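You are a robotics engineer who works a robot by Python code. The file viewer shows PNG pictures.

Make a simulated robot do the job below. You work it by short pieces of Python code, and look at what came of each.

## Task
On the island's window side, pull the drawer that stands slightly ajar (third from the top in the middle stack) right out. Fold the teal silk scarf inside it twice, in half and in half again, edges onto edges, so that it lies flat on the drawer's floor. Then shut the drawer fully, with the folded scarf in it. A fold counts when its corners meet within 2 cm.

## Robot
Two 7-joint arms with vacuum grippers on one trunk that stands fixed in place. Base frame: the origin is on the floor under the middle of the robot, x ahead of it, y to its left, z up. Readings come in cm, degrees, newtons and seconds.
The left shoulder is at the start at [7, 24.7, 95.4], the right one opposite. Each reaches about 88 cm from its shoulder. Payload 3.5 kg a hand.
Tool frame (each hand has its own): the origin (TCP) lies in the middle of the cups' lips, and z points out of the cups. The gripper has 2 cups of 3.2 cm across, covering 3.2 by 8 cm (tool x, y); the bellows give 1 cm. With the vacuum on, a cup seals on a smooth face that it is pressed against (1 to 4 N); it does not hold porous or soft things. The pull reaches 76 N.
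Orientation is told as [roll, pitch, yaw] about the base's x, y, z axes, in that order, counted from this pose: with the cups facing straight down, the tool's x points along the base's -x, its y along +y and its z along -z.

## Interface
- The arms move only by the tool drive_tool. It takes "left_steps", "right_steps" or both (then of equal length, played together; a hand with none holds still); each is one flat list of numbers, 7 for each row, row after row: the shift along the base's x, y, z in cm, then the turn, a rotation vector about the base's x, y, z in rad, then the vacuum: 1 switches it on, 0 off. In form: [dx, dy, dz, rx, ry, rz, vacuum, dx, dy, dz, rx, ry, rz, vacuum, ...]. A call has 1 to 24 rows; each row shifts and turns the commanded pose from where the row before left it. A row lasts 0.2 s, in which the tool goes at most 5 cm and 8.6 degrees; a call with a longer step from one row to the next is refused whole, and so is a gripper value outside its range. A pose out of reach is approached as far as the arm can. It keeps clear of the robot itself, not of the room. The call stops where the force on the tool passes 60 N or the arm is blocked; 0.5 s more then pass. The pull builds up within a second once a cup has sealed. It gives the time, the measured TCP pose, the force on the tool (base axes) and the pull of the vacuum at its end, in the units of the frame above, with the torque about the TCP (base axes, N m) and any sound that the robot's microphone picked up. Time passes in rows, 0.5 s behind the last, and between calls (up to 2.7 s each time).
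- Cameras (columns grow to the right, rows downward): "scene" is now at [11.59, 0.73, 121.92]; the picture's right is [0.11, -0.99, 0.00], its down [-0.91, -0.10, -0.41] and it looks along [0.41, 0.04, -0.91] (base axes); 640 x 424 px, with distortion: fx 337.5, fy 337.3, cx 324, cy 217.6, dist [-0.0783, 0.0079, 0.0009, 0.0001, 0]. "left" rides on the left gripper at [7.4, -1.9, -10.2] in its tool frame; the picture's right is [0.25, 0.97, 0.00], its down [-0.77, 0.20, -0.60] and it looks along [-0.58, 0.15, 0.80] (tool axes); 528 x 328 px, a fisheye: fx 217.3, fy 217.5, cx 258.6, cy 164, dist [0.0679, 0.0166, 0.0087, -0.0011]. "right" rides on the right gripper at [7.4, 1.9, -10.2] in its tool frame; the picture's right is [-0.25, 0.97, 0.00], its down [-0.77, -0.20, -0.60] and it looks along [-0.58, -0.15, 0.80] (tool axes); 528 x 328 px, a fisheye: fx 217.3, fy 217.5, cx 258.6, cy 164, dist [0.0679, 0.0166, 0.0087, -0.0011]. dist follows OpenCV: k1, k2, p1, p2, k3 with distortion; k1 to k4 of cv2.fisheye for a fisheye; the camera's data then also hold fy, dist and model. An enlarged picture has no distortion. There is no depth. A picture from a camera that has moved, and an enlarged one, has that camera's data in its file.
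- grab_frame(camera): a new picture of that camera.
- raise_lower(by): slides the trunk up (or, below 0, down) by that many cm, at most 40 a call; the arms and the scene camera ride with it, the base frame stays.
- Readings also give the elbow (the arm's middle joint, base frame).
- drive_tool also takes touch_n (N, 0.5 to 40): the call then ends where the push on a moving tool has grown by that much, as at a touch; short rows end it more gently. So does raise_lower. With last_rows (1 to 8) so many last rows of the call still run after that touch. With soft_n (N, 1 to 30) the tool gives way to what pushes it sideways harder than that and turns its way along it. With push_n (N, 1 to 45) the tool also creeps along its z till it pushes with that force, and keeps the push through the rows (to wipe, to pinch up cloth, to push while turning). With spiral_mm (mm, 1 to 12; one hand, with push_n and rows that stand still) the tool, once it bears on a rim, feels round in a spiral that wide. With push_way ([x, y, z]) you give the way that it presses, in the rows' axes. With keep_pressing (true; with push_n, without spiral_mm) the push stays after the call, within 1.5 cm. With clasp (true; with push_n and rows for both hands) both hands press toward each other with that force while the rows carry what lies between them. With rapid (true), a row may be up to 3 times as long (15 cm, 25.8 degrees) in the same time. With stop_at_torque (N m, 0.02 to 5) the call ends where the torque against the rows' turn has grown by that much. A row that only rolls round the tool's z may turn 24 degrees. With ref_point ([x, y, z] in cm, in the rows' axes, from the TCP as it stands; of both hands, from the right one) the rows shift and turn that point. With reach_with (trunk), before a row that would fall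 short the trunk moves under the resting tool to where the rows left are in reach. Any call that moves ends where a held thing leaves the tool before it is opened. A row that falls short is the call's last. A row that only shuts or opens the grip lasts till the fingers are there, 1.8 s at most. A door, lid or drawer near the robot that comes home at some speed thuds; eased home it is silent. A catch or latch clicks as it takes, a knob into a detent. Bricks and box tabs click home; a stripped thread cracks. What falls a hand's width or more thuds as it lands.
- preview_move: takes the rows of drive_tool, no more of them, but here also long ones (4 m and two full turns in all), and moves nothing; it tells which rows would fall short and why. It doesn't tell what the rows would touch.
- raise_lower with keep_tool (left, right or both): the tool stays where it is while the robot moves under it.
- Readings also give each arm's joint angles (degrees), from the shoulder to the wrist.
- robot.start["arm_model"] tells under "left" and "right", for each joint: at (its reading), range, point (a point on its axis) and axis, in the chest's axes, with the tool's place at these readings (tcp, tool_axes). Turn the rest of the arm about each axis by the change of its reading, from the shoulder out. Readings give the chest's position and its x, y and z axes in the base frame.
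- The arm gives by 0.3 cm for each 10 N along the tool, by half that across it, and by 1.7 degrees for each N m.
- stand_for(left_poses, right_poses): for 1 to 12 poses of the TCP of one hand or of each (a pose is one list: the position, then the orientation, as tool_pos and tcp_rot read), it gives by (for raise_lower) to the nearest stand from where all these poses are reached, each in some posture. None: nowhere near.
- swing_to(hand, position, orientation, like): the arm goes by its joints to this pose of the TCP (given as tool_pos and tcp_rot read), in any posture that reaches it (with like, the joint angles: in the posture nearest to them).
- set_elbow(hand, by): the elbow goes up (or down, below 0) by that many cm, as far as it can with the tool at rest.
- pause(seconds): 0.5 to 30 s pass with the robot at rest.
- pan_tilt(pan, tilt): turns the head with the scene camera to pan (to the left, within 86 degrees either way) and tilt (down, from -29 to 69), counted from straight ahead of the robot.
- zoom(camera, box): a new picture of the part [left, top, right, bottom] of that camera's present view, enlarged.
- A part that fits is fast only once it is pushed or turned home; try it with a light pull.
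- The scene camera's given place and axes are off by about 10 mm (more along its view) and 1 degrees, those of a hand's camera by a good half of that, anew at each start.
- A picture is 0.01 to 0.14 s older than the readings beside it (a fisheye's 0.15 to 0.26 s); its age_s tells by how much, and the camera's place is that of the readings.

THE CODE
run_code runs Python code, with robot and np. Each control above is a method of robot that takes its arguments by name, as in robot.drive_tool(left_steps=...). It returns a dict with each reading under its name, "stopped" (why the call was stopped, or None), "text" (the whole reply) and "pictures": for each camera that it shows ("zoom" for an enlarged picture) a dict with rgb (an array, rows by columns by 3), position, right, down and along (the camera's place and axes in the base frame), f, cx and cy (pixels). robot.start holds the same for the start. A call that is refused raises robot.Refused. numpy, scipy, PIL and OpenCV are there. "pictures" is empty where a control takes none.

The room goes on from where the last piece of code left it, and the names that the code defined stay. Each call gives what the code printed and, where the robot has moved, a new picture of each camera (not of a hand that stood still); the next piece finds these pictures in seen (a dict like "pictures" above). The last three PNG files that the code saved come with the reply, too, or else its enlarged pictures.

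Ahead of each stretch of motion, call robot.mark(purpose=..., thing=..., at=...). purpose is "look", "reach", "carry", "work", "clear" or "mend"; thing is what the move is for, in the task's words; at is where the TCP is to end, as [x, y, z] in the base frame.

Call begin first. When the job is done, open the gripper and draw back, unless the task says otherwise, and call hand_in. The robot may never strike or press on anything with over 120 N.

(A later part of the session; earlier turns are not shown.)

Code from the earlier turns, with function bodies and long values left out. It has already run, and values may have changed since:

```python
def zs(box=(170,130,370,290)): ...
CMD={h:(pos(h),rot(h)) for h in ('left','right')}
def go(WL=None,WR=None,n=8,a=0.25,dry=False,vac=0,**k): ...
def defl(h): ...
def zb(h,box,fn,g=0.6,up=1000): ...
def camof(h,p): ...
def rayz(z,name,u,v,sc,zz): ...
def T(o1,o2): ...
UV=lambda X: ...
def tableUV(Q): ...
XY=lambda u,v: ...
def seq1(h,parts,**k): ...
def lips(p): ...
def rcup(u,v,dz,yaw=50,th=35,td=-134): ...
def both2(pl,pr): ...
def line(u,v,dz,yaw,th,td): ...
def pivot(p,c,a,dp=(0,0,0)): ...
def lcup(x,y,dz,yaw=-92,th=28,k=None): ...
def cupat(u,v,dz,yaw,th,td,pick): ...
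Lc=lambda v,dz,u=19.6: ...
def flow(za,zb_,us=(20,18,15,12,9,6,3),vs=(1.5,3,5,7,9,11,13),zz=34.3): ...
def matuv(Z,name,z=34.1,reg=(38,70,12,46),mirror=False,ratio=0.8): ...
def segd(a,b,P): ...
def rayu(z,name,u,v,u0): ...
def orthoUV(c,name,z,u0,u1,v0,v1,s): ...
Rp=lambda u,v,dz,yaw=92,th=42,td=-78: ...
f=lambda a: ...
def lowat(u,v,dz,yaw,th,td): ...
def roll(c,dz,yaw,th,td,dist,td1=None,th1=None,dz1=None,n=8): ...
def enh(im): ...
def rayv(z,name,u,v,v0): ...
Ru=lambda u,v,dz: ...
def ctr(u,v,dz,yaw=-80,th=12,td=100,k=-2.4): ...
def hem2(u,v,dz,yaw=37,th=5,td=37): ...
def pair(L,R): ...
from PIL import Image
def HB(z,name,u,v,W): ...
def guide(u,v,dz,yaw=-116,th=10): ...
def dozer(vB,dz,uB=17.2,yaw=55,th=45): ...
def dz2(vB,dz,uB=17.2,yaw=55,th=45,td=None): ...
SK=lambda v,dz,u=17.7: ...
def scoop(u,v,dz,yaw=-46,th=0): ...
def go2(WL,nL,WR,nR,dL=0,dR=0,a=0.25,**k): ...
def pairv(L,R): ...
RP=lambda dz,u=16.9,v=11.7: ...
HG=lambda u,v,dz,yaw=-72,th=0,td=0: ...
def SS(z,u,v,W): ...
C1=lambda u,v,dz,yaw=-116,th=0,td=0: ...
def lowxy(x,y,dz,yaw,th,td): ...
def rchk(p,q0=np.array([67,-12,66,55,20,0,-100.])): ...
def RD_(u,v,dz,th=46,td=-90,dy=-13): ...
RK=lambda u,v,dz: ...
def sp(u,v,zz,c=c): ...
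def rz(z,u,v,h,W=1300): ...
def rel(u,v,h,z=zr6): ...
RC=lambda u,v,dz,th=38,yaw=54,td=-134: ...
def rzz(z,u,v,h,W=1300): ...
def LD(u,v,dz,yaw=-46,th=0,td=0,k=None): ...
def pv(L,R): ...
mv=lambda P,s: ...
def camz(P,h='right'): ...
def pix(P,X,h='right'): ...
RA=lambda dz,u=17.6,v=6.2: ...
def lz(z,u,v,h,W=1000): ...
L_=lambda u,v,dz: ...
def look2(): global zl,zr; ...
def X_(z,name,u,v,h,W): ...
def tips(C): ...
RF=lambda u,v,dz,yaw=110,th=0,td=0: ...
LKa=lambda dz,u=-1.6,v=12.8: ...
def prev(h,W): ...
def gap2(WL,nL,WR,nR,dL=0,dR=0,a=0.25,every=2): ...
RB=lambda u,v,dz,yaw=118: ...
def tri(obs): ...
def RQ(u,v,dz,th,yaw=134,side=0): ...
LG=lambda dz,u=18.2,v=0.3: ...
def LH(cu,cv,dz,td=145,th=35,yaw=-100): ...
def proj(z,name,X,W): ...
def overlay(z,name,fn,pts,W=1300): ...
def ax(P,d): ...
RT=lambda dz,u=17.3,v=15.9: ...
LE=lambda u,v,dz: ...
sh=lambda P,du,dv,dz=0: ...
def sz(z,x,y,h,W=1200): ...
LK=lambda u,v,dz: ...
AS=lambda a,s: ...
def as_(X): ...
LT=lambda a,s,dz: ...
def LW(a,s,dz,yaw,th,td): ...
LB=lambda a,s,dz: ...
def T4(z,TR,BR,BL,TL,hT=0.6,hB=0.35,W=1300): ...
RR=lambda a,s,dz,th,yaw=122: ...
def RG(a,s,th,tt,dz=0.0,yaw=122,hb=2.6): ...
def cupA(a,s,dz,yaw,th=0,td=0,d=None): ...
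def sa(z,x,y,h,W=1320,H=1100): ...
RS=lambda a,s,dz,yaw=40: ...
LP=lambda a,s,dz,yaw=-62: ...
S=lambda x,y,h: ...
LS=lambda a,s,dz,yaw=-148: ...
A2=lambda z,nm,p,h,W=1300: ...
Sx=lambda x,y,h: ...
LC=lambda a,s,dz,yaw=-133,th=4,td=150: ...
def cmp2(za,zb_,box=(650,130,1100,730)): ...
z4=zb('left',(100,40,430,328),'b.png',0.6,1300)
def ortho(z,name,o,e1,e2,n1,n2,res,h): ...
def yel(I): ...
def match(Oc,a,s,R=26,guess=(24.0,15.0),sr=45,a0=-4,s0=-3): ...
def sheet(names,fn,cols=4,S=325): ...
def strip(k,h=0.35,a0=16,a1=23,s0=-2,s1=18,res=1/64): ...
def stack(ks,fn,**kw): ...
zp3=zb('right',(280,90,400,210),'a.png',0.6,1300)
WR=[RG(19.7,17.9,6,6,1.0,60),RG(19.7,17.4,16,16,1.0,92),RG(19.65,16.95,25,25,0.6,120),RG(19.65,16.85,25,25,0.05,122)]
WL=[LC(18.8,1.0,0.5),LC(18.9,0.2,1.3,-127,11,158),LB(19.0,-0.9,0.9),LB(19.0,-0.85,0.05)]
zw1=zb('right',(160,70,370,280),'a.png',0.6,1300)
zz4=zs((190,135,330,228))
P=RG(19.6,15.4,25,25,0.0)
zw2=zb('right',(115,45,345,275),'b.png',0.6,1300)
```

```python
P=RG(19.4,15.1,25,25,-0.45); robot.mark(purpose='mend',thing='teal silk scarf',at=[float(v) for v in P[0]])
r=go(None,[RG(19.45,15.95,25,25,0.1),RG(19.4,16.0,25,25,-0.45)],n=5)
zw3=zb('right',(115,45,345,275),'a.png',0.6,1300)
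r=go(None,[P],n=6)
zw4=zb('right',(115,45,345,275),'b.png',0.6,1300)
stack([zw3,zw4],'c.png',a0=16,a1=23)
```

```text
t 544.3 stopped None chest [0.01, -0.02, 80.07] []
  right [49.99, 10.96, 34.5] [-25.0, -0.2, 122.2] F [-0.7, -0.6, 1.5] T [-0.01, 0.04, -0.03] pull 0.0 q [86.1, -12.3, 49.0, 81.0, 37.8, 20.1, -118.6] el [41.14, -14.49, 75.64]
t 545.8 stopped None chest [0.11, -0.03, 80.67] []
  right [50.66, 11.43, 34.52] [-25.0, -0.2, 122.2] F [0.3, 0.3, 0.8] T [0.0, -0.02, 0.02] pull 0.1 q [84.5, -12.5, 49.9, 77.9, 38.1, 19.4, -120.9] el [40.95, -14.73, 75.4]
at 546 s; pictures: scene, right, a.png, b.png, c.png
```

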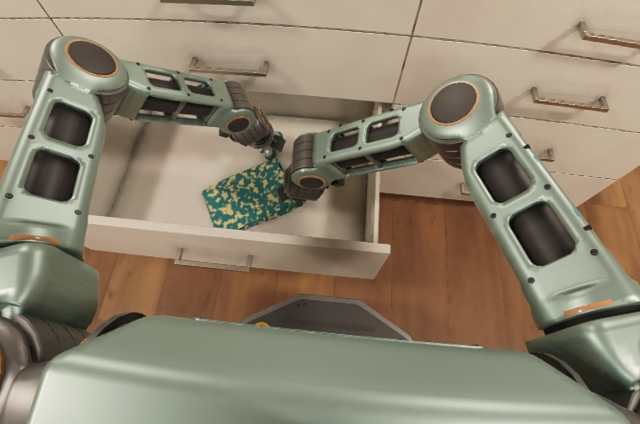

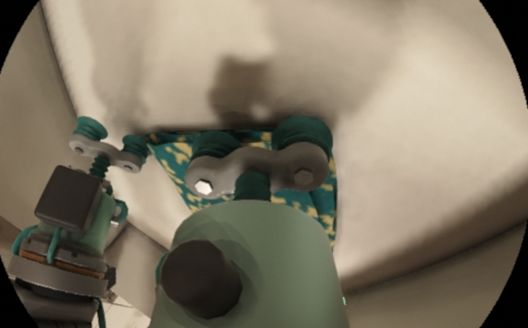

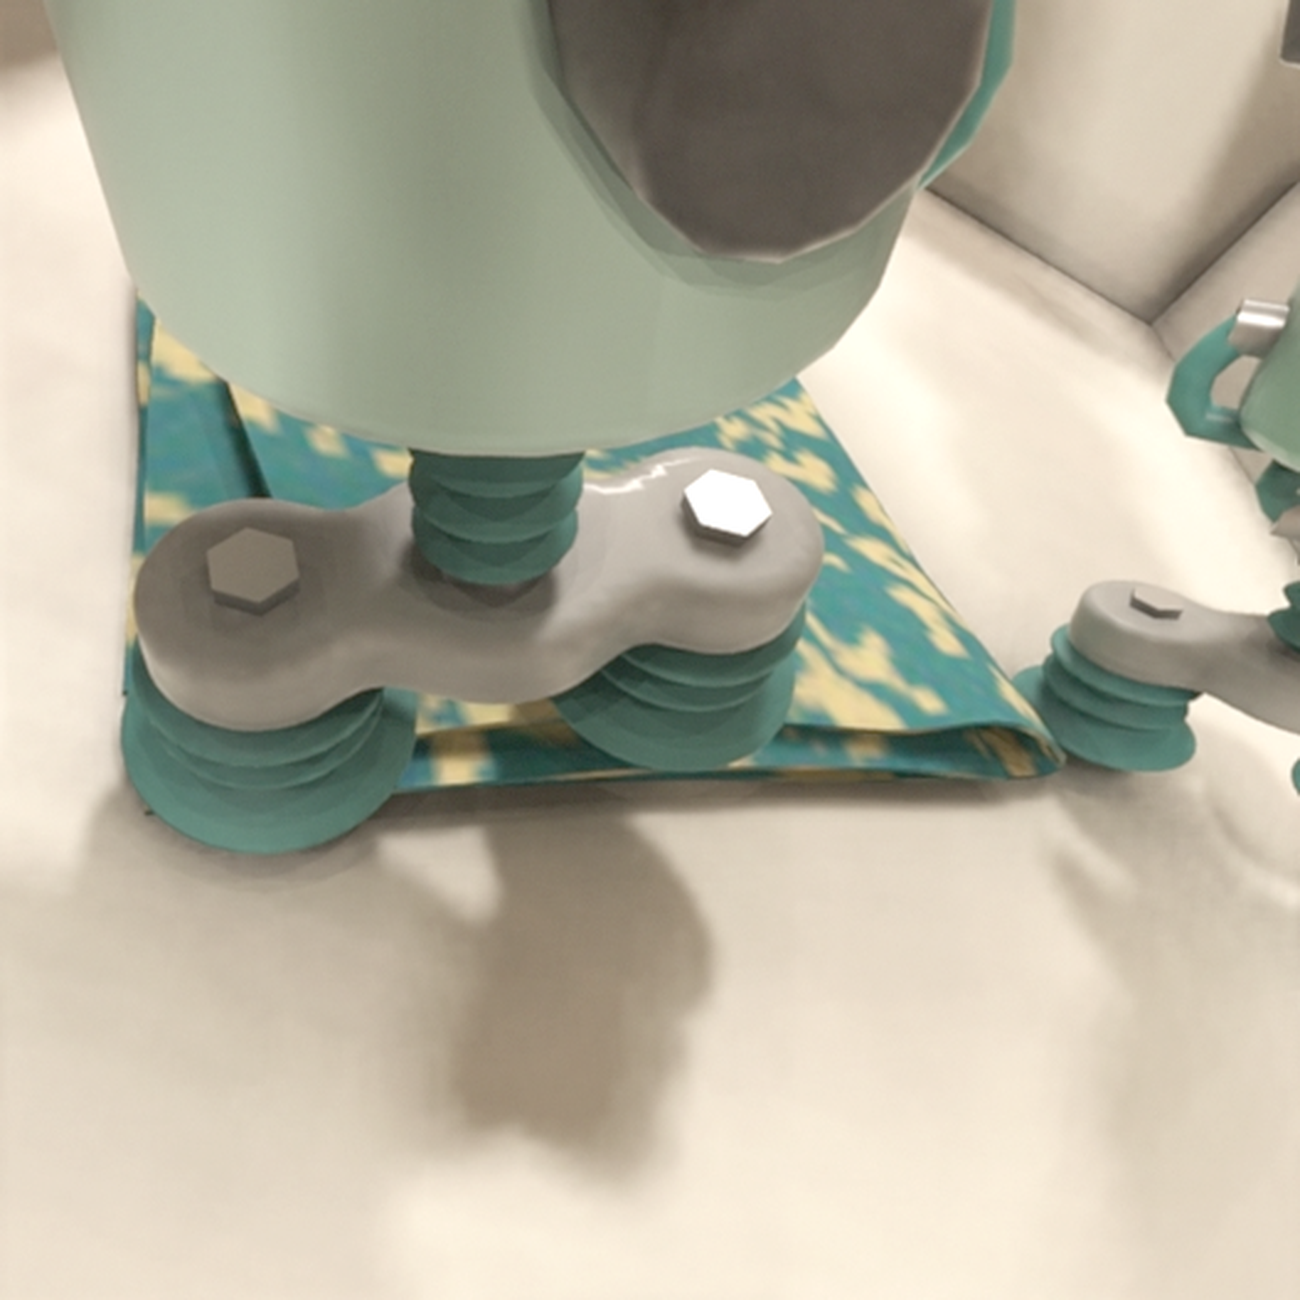

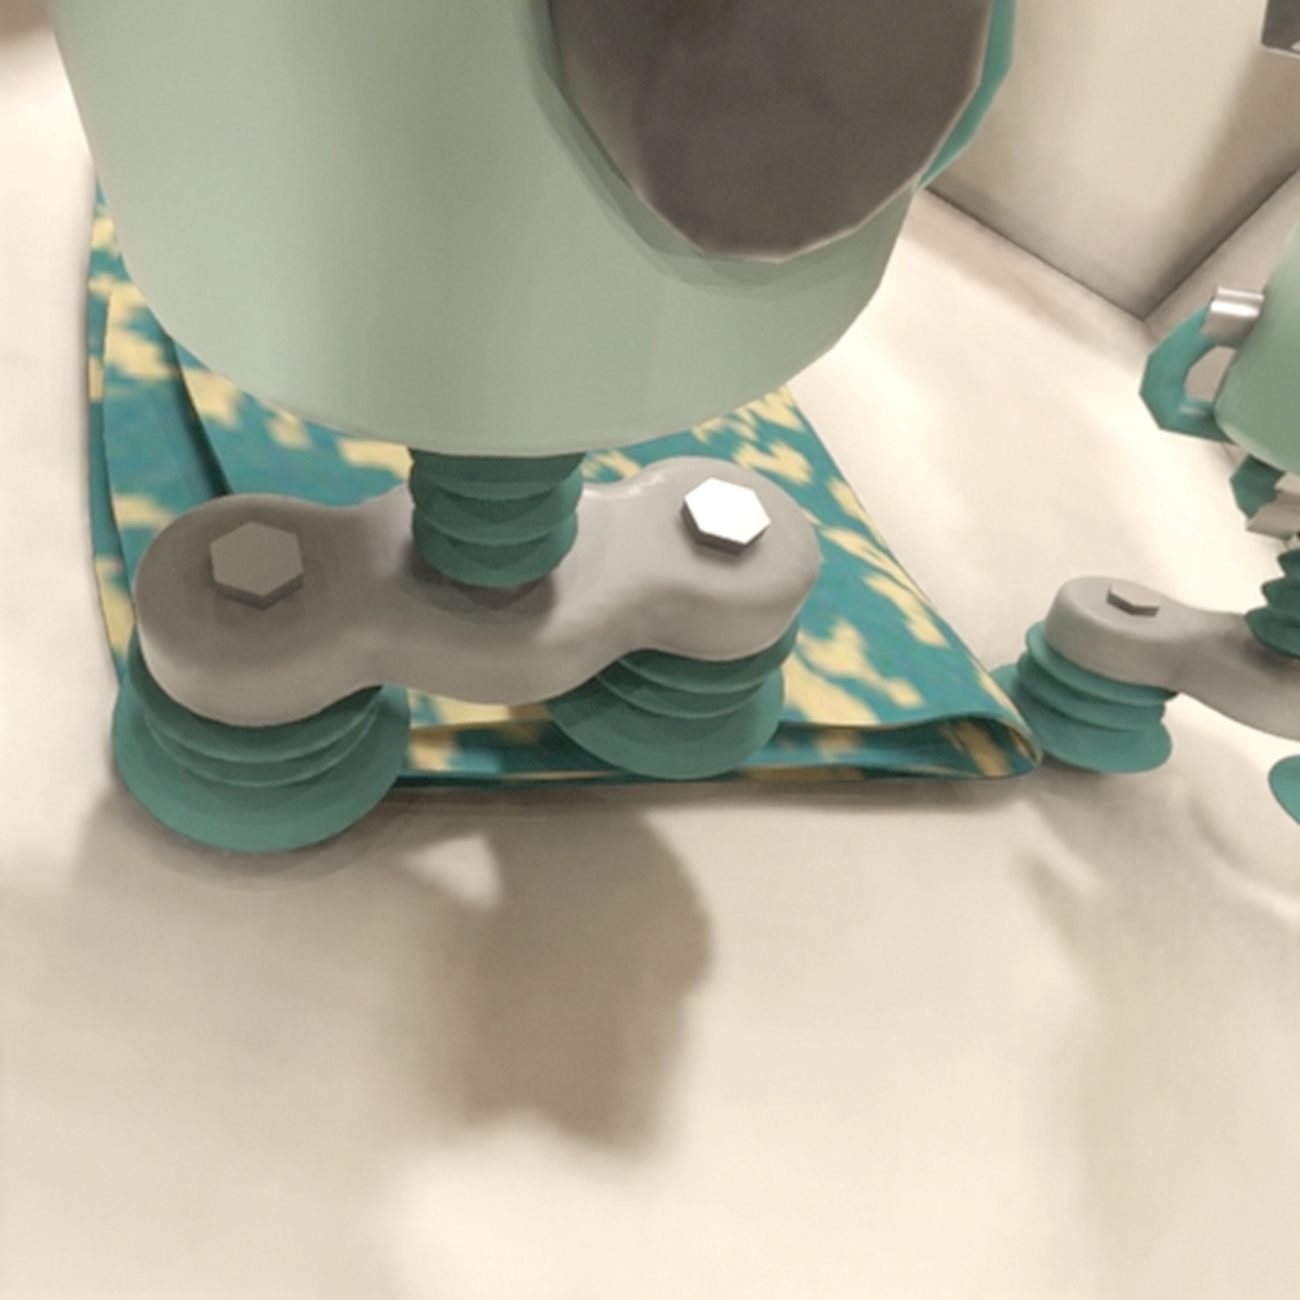

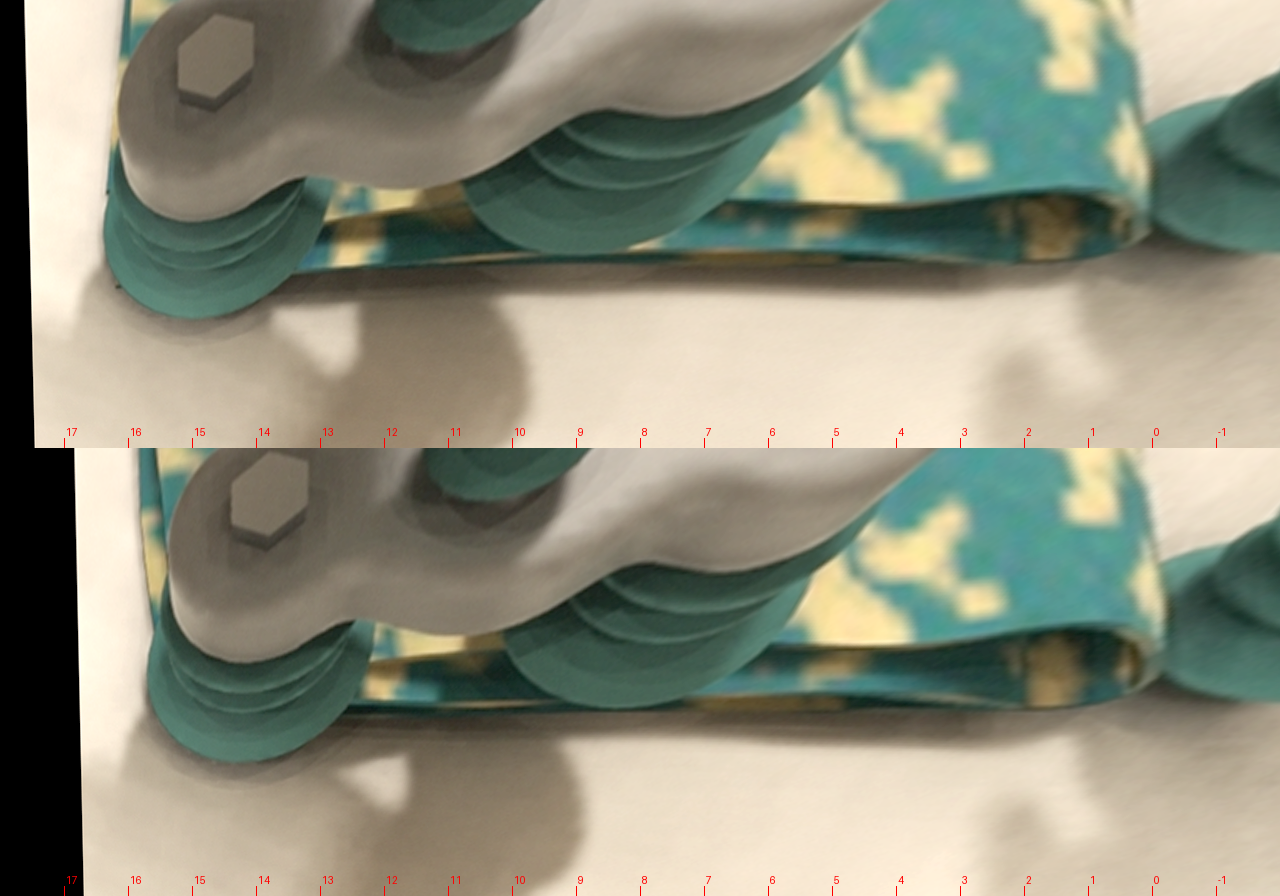

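```python
P=RG(19.4,14.2,25,25,-0.45); robot.mark(purpose='work',thing='teal silk scarf',at=[float(v) for v in P[0]])
r=go(None,[P],n=6)
zw5=zb('right',(115,45,345,275),'b.png',0.6,1300)
stack([zw3,zw4,zw5],'c.png',a0=16.5,a1=22.5)
zl5=zb('left',(20,190,220,328),'a.png',0.6,1300)
```

```text
t 547.1 stopped None chest [0.11, -0.02, 80.68] []
  right [51.27, 11.92, 34.45] [-25.0, -0.2, 122.2] F [0.3, -0.2, 0.2] T [-0.01, 0.02, -0.02] pull 0.1 q [84.3, -13.3, 49.7, 75.8, 37.9, 18.0, -121.6] el [40.99, -14.52, 75.24]
at 547 s; pictures: scene, right, b.png, c.png, a.png
```

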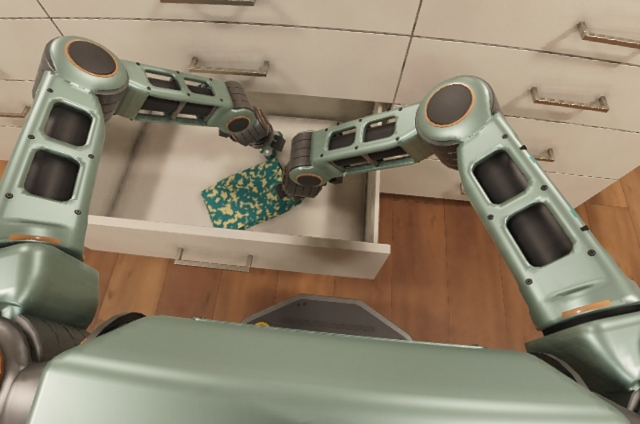

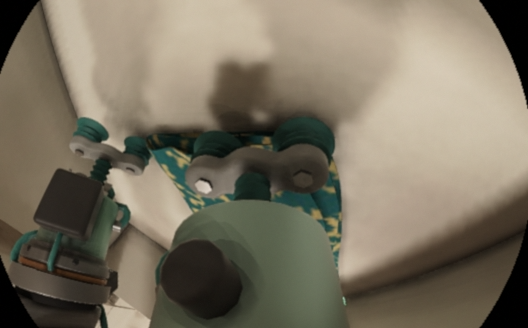

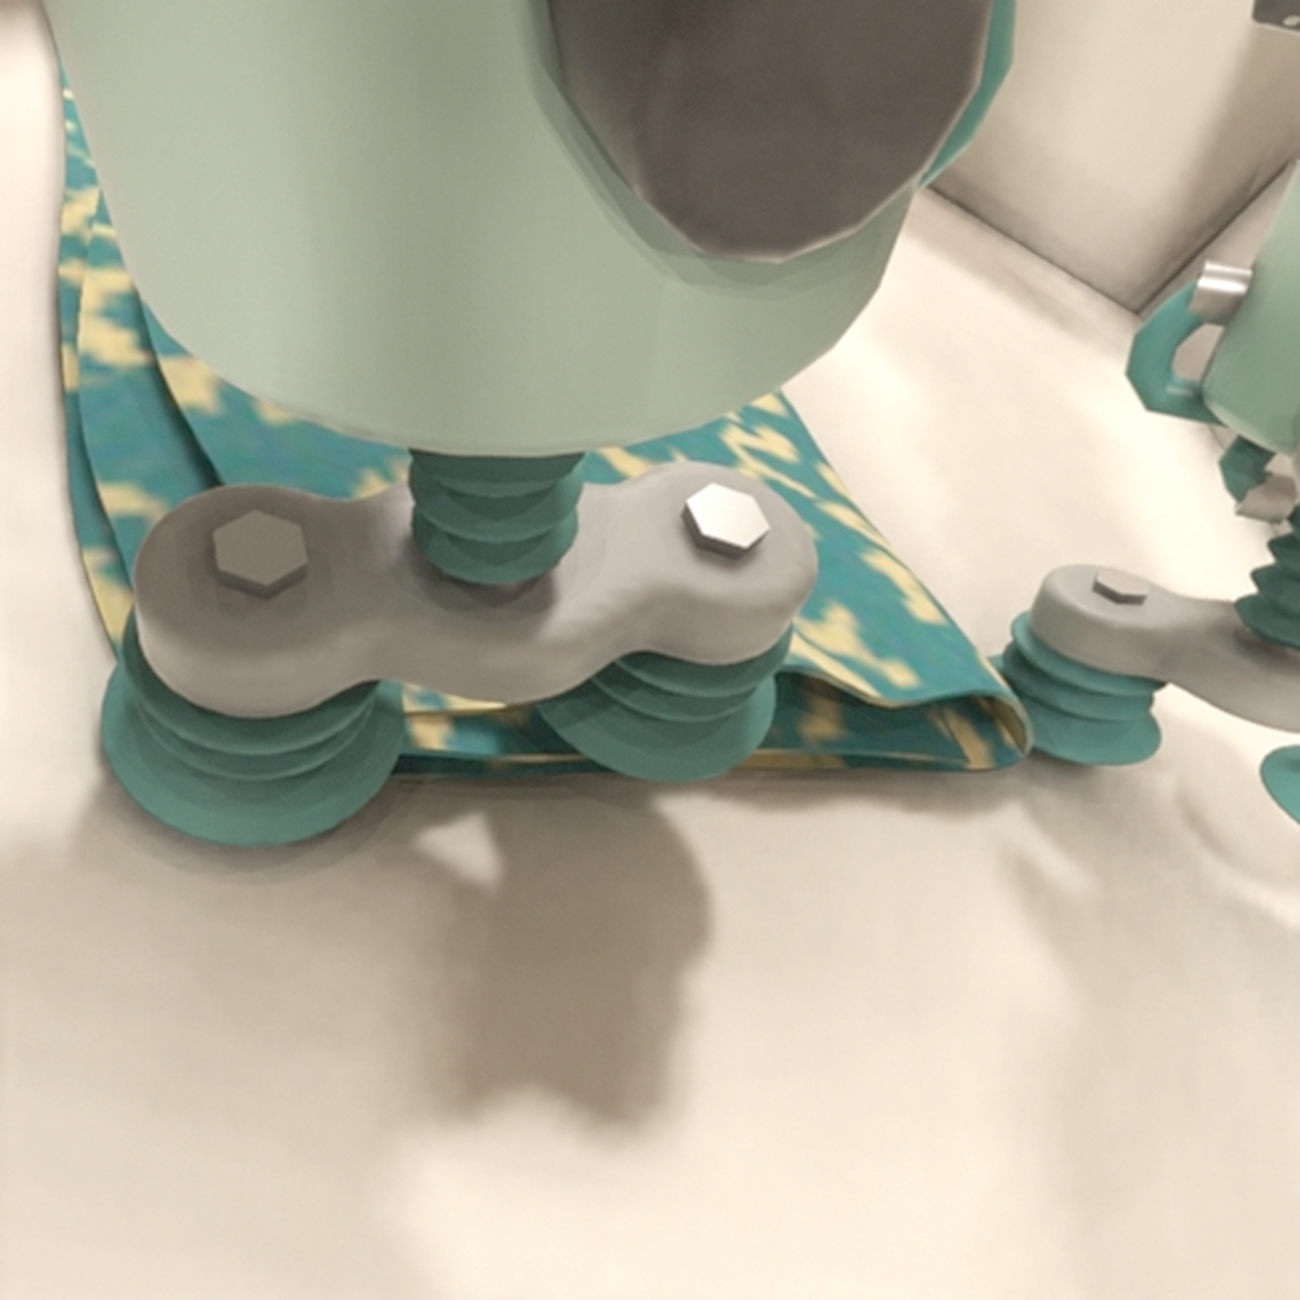

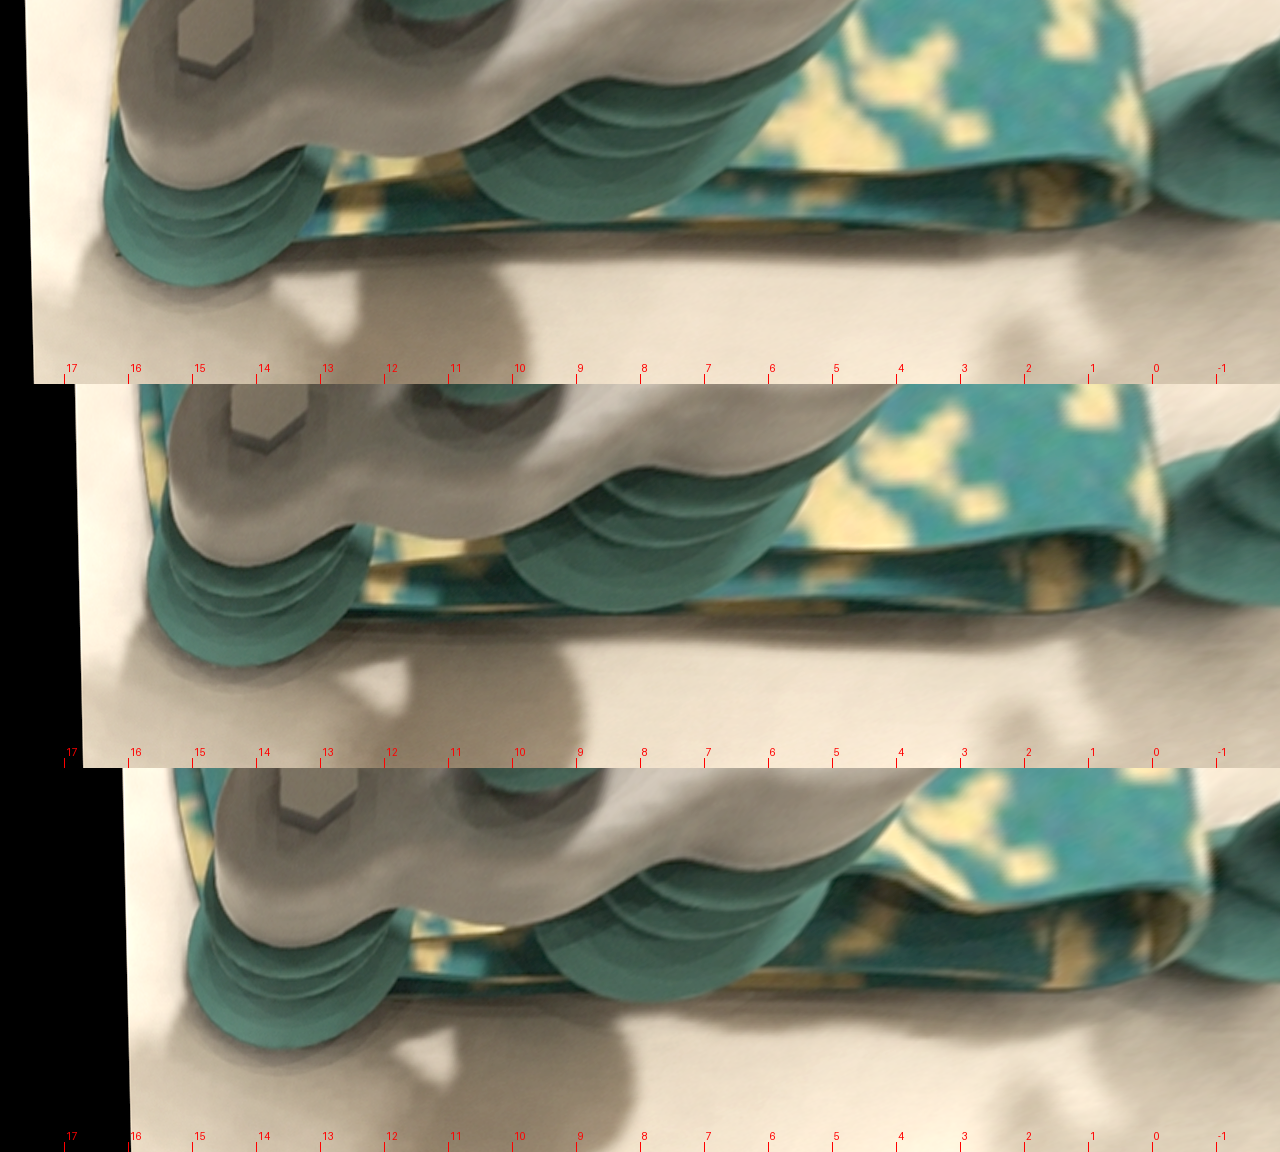

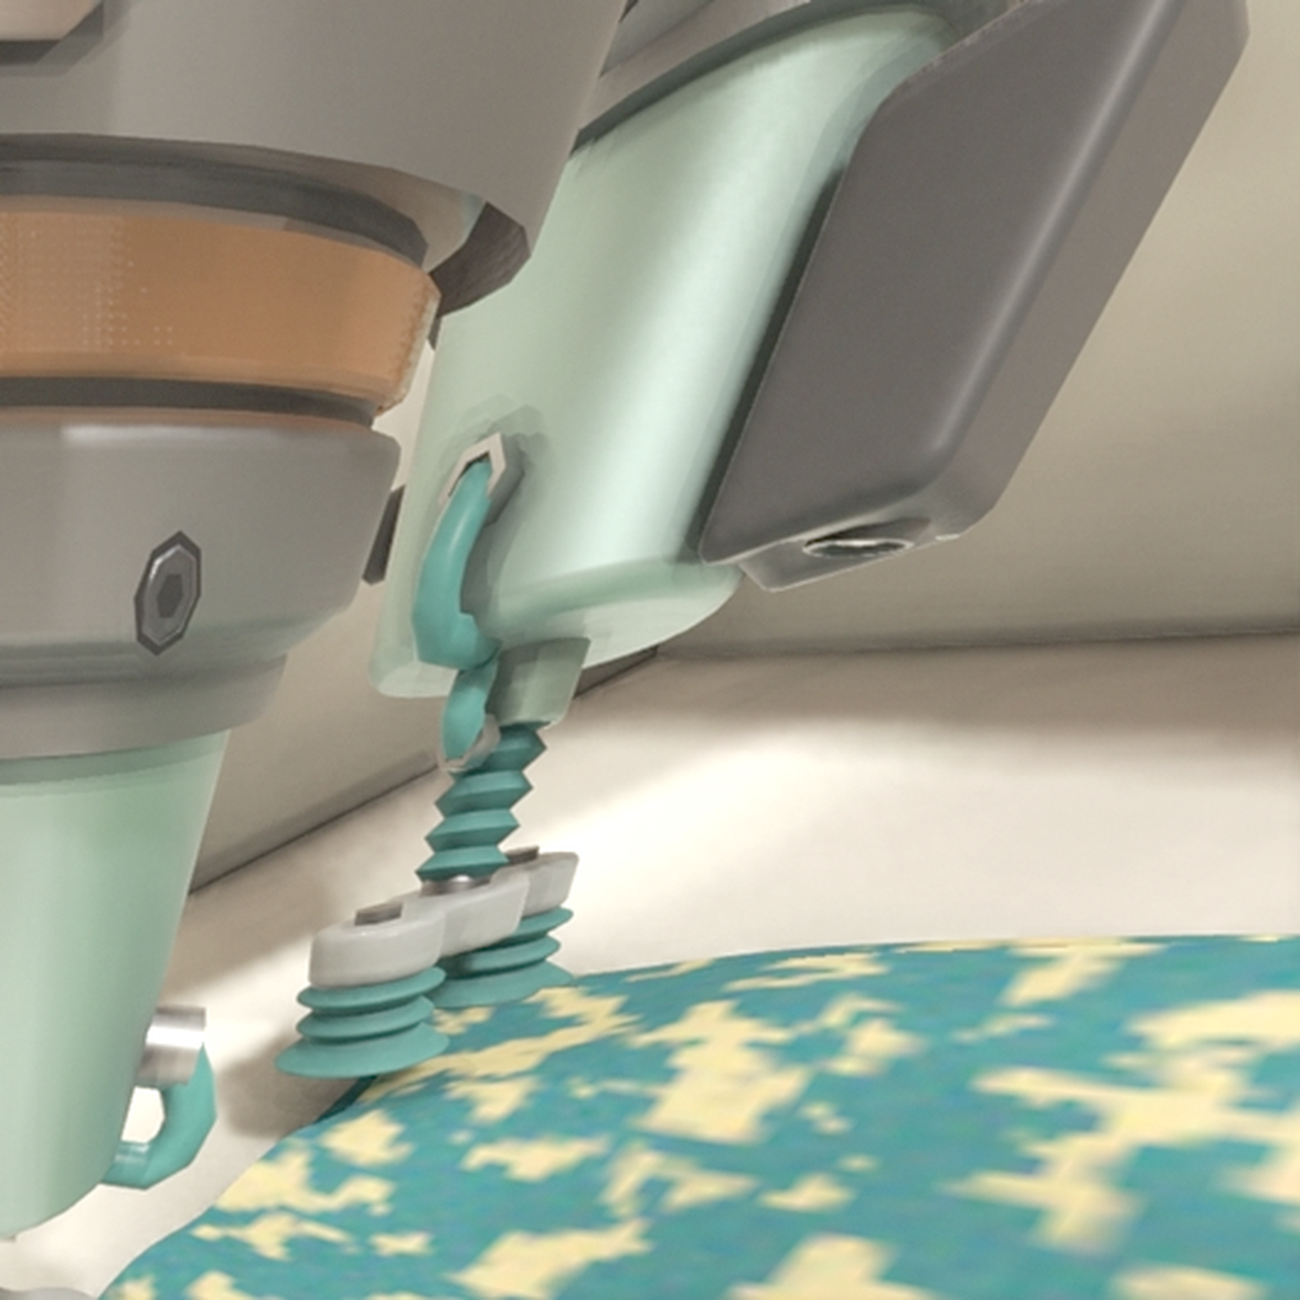

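```python
W=[RG(19.4,14.75,10,18,0.0),RG(19.4,14.65,3,11,-0.1),RG(19.4,14.65,2,10,-0.55)]
robot.mark(purpose='work',thing='teal silk scarf',at=[float(v) for v in W[-1][0]])
print(pv(CMD['left'],W[-1])[:6])
r=go(None,W,n=8)
zw6=zb('right',(115,45,345,275),'b.png',0.6,1300)
stack([zw3,zw5,zw6],'c.png',a0=16.5,a1=22.5)
```

```text
(np.float64(3.695237961727031), (30, 30), (4.0, 'h2', 14), (8.0, 'wallR', 9), np.float64(1.2083278219553479e-05), np.float64(0.0009805700955846613))
t 549.0 stopped None chest [0.09, -0.02, 80.68] []
  right [51.58, 12.22, 33.02] [-10.2, -0.3, 121.7] F [-0.8, -0.5, 2.8] T [-0.02, -0.02, 0.02] pull 0.0 q [81.6, -20.2, 48.8, 57.7, 46.3, -4.3, -125.8] el [39.11, -10.28, 73.9]
at 549 s; pictures: scene, right, b.png, c.png
```

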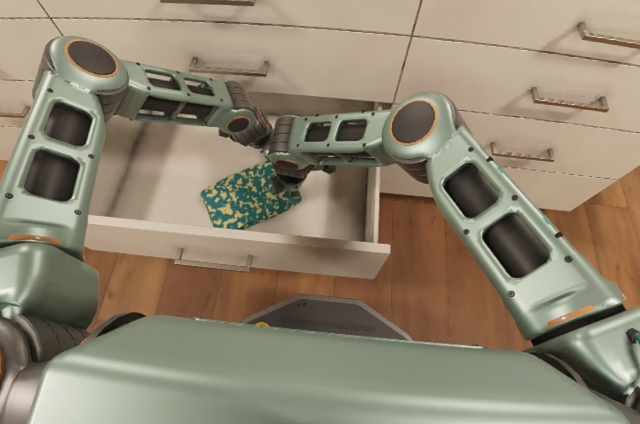

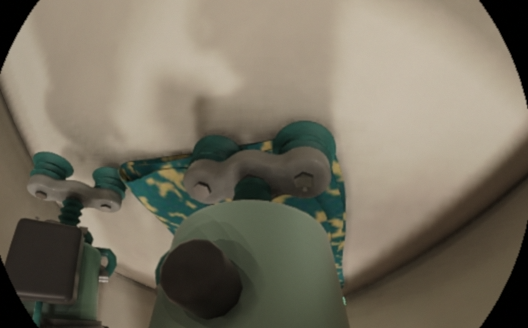

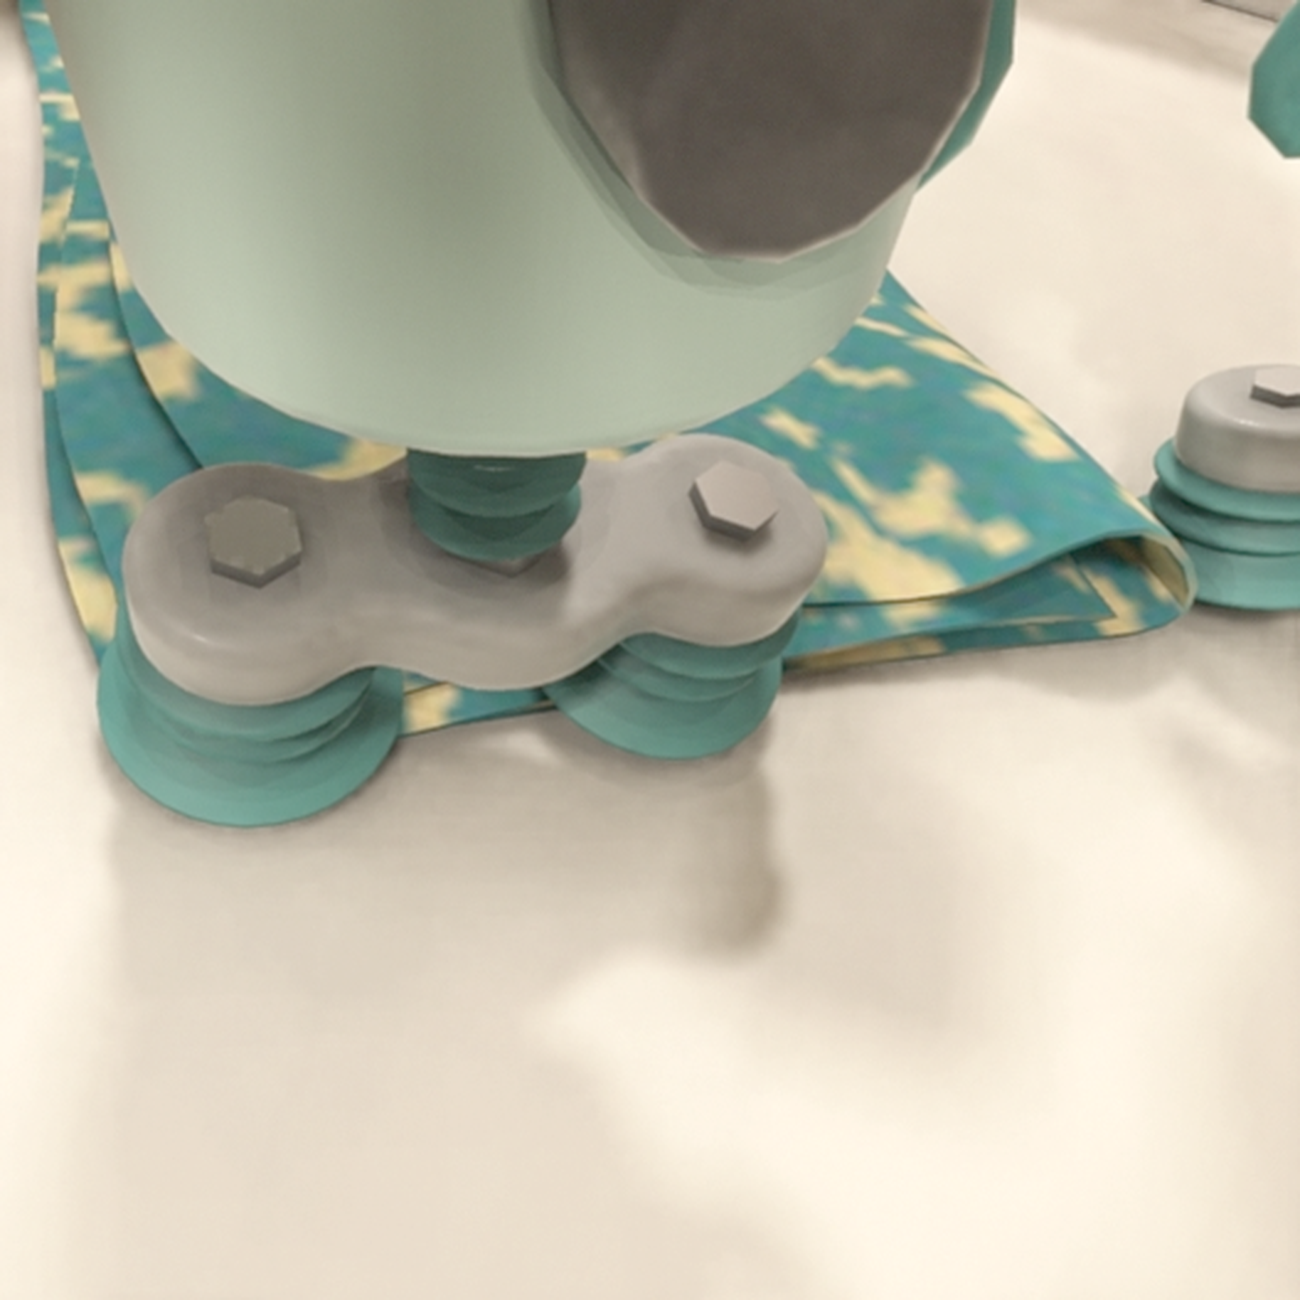

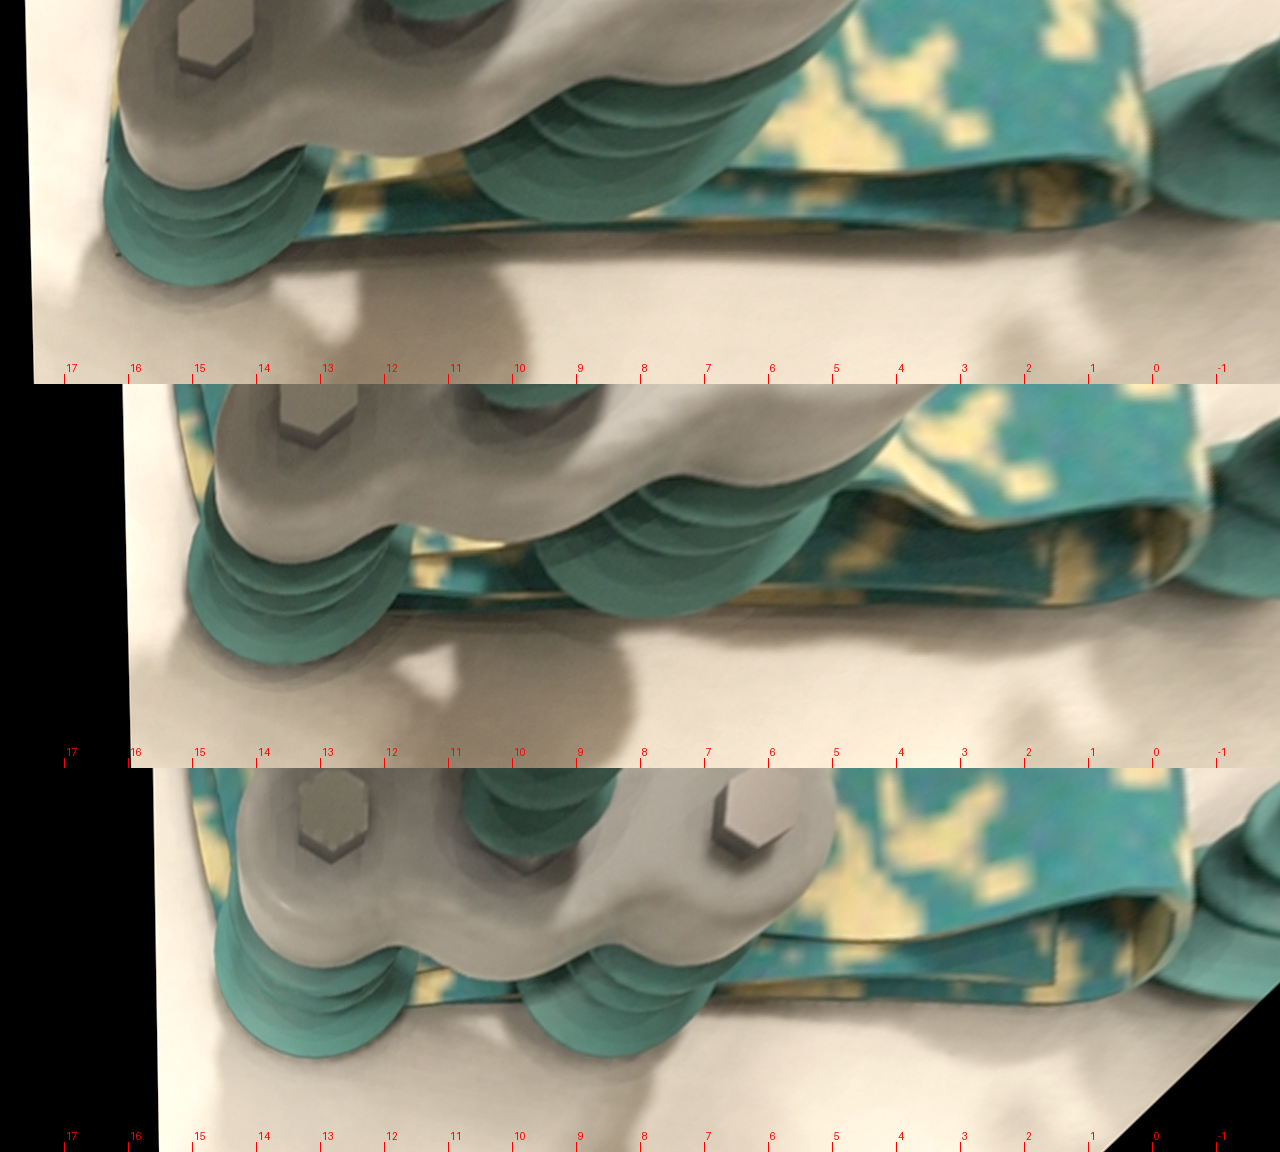

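```python
W=[RG(19.4,14.65,2,10,0.2),RG(19.4,14.6,10,12,1.0),RG(18.0,14.3,14,14,1.5)]
robot.mark(purpose='clear',thing='teal silk scarf',at=[float(v) for v in W[-1][0]])
print(pv(CMD['left'],W[-1])[:6])
r=go(None,W,n=9)
zw7=zb('right',(115,45,375,305),'b.png',0.6,1300)
zt7=zb('right',(265,85,365,185),'a.png',0.6,1300)
stack([zw3,zw6,zw7],'c.png',a0=16.5,a1=22.5)
```

```text
(np.float64(4.596171734395375), (29, 30), (4.0, 'h2', 14), (8.3, 'front', 17), np.float64(1.2083278219553479e-05), np.float64(0.00033925448846806535))
t 551.3 stopped None chest [0.12, -0.02, 80.64] []
  right [50.83, 13.3, 35.63] [-13.9, 0.0, 121.8] F [-0.1, -0.3, 0.3] T [0.01, 0.01, -0.01] pull 0.0 q [84.7, -18.5, 52.5, 65.7, 47.3, 2.4, -122.5] el [39.98, -11.25, 75.7]
at 551 s; pictures: scene, right, b.png, a.png, c.png
```

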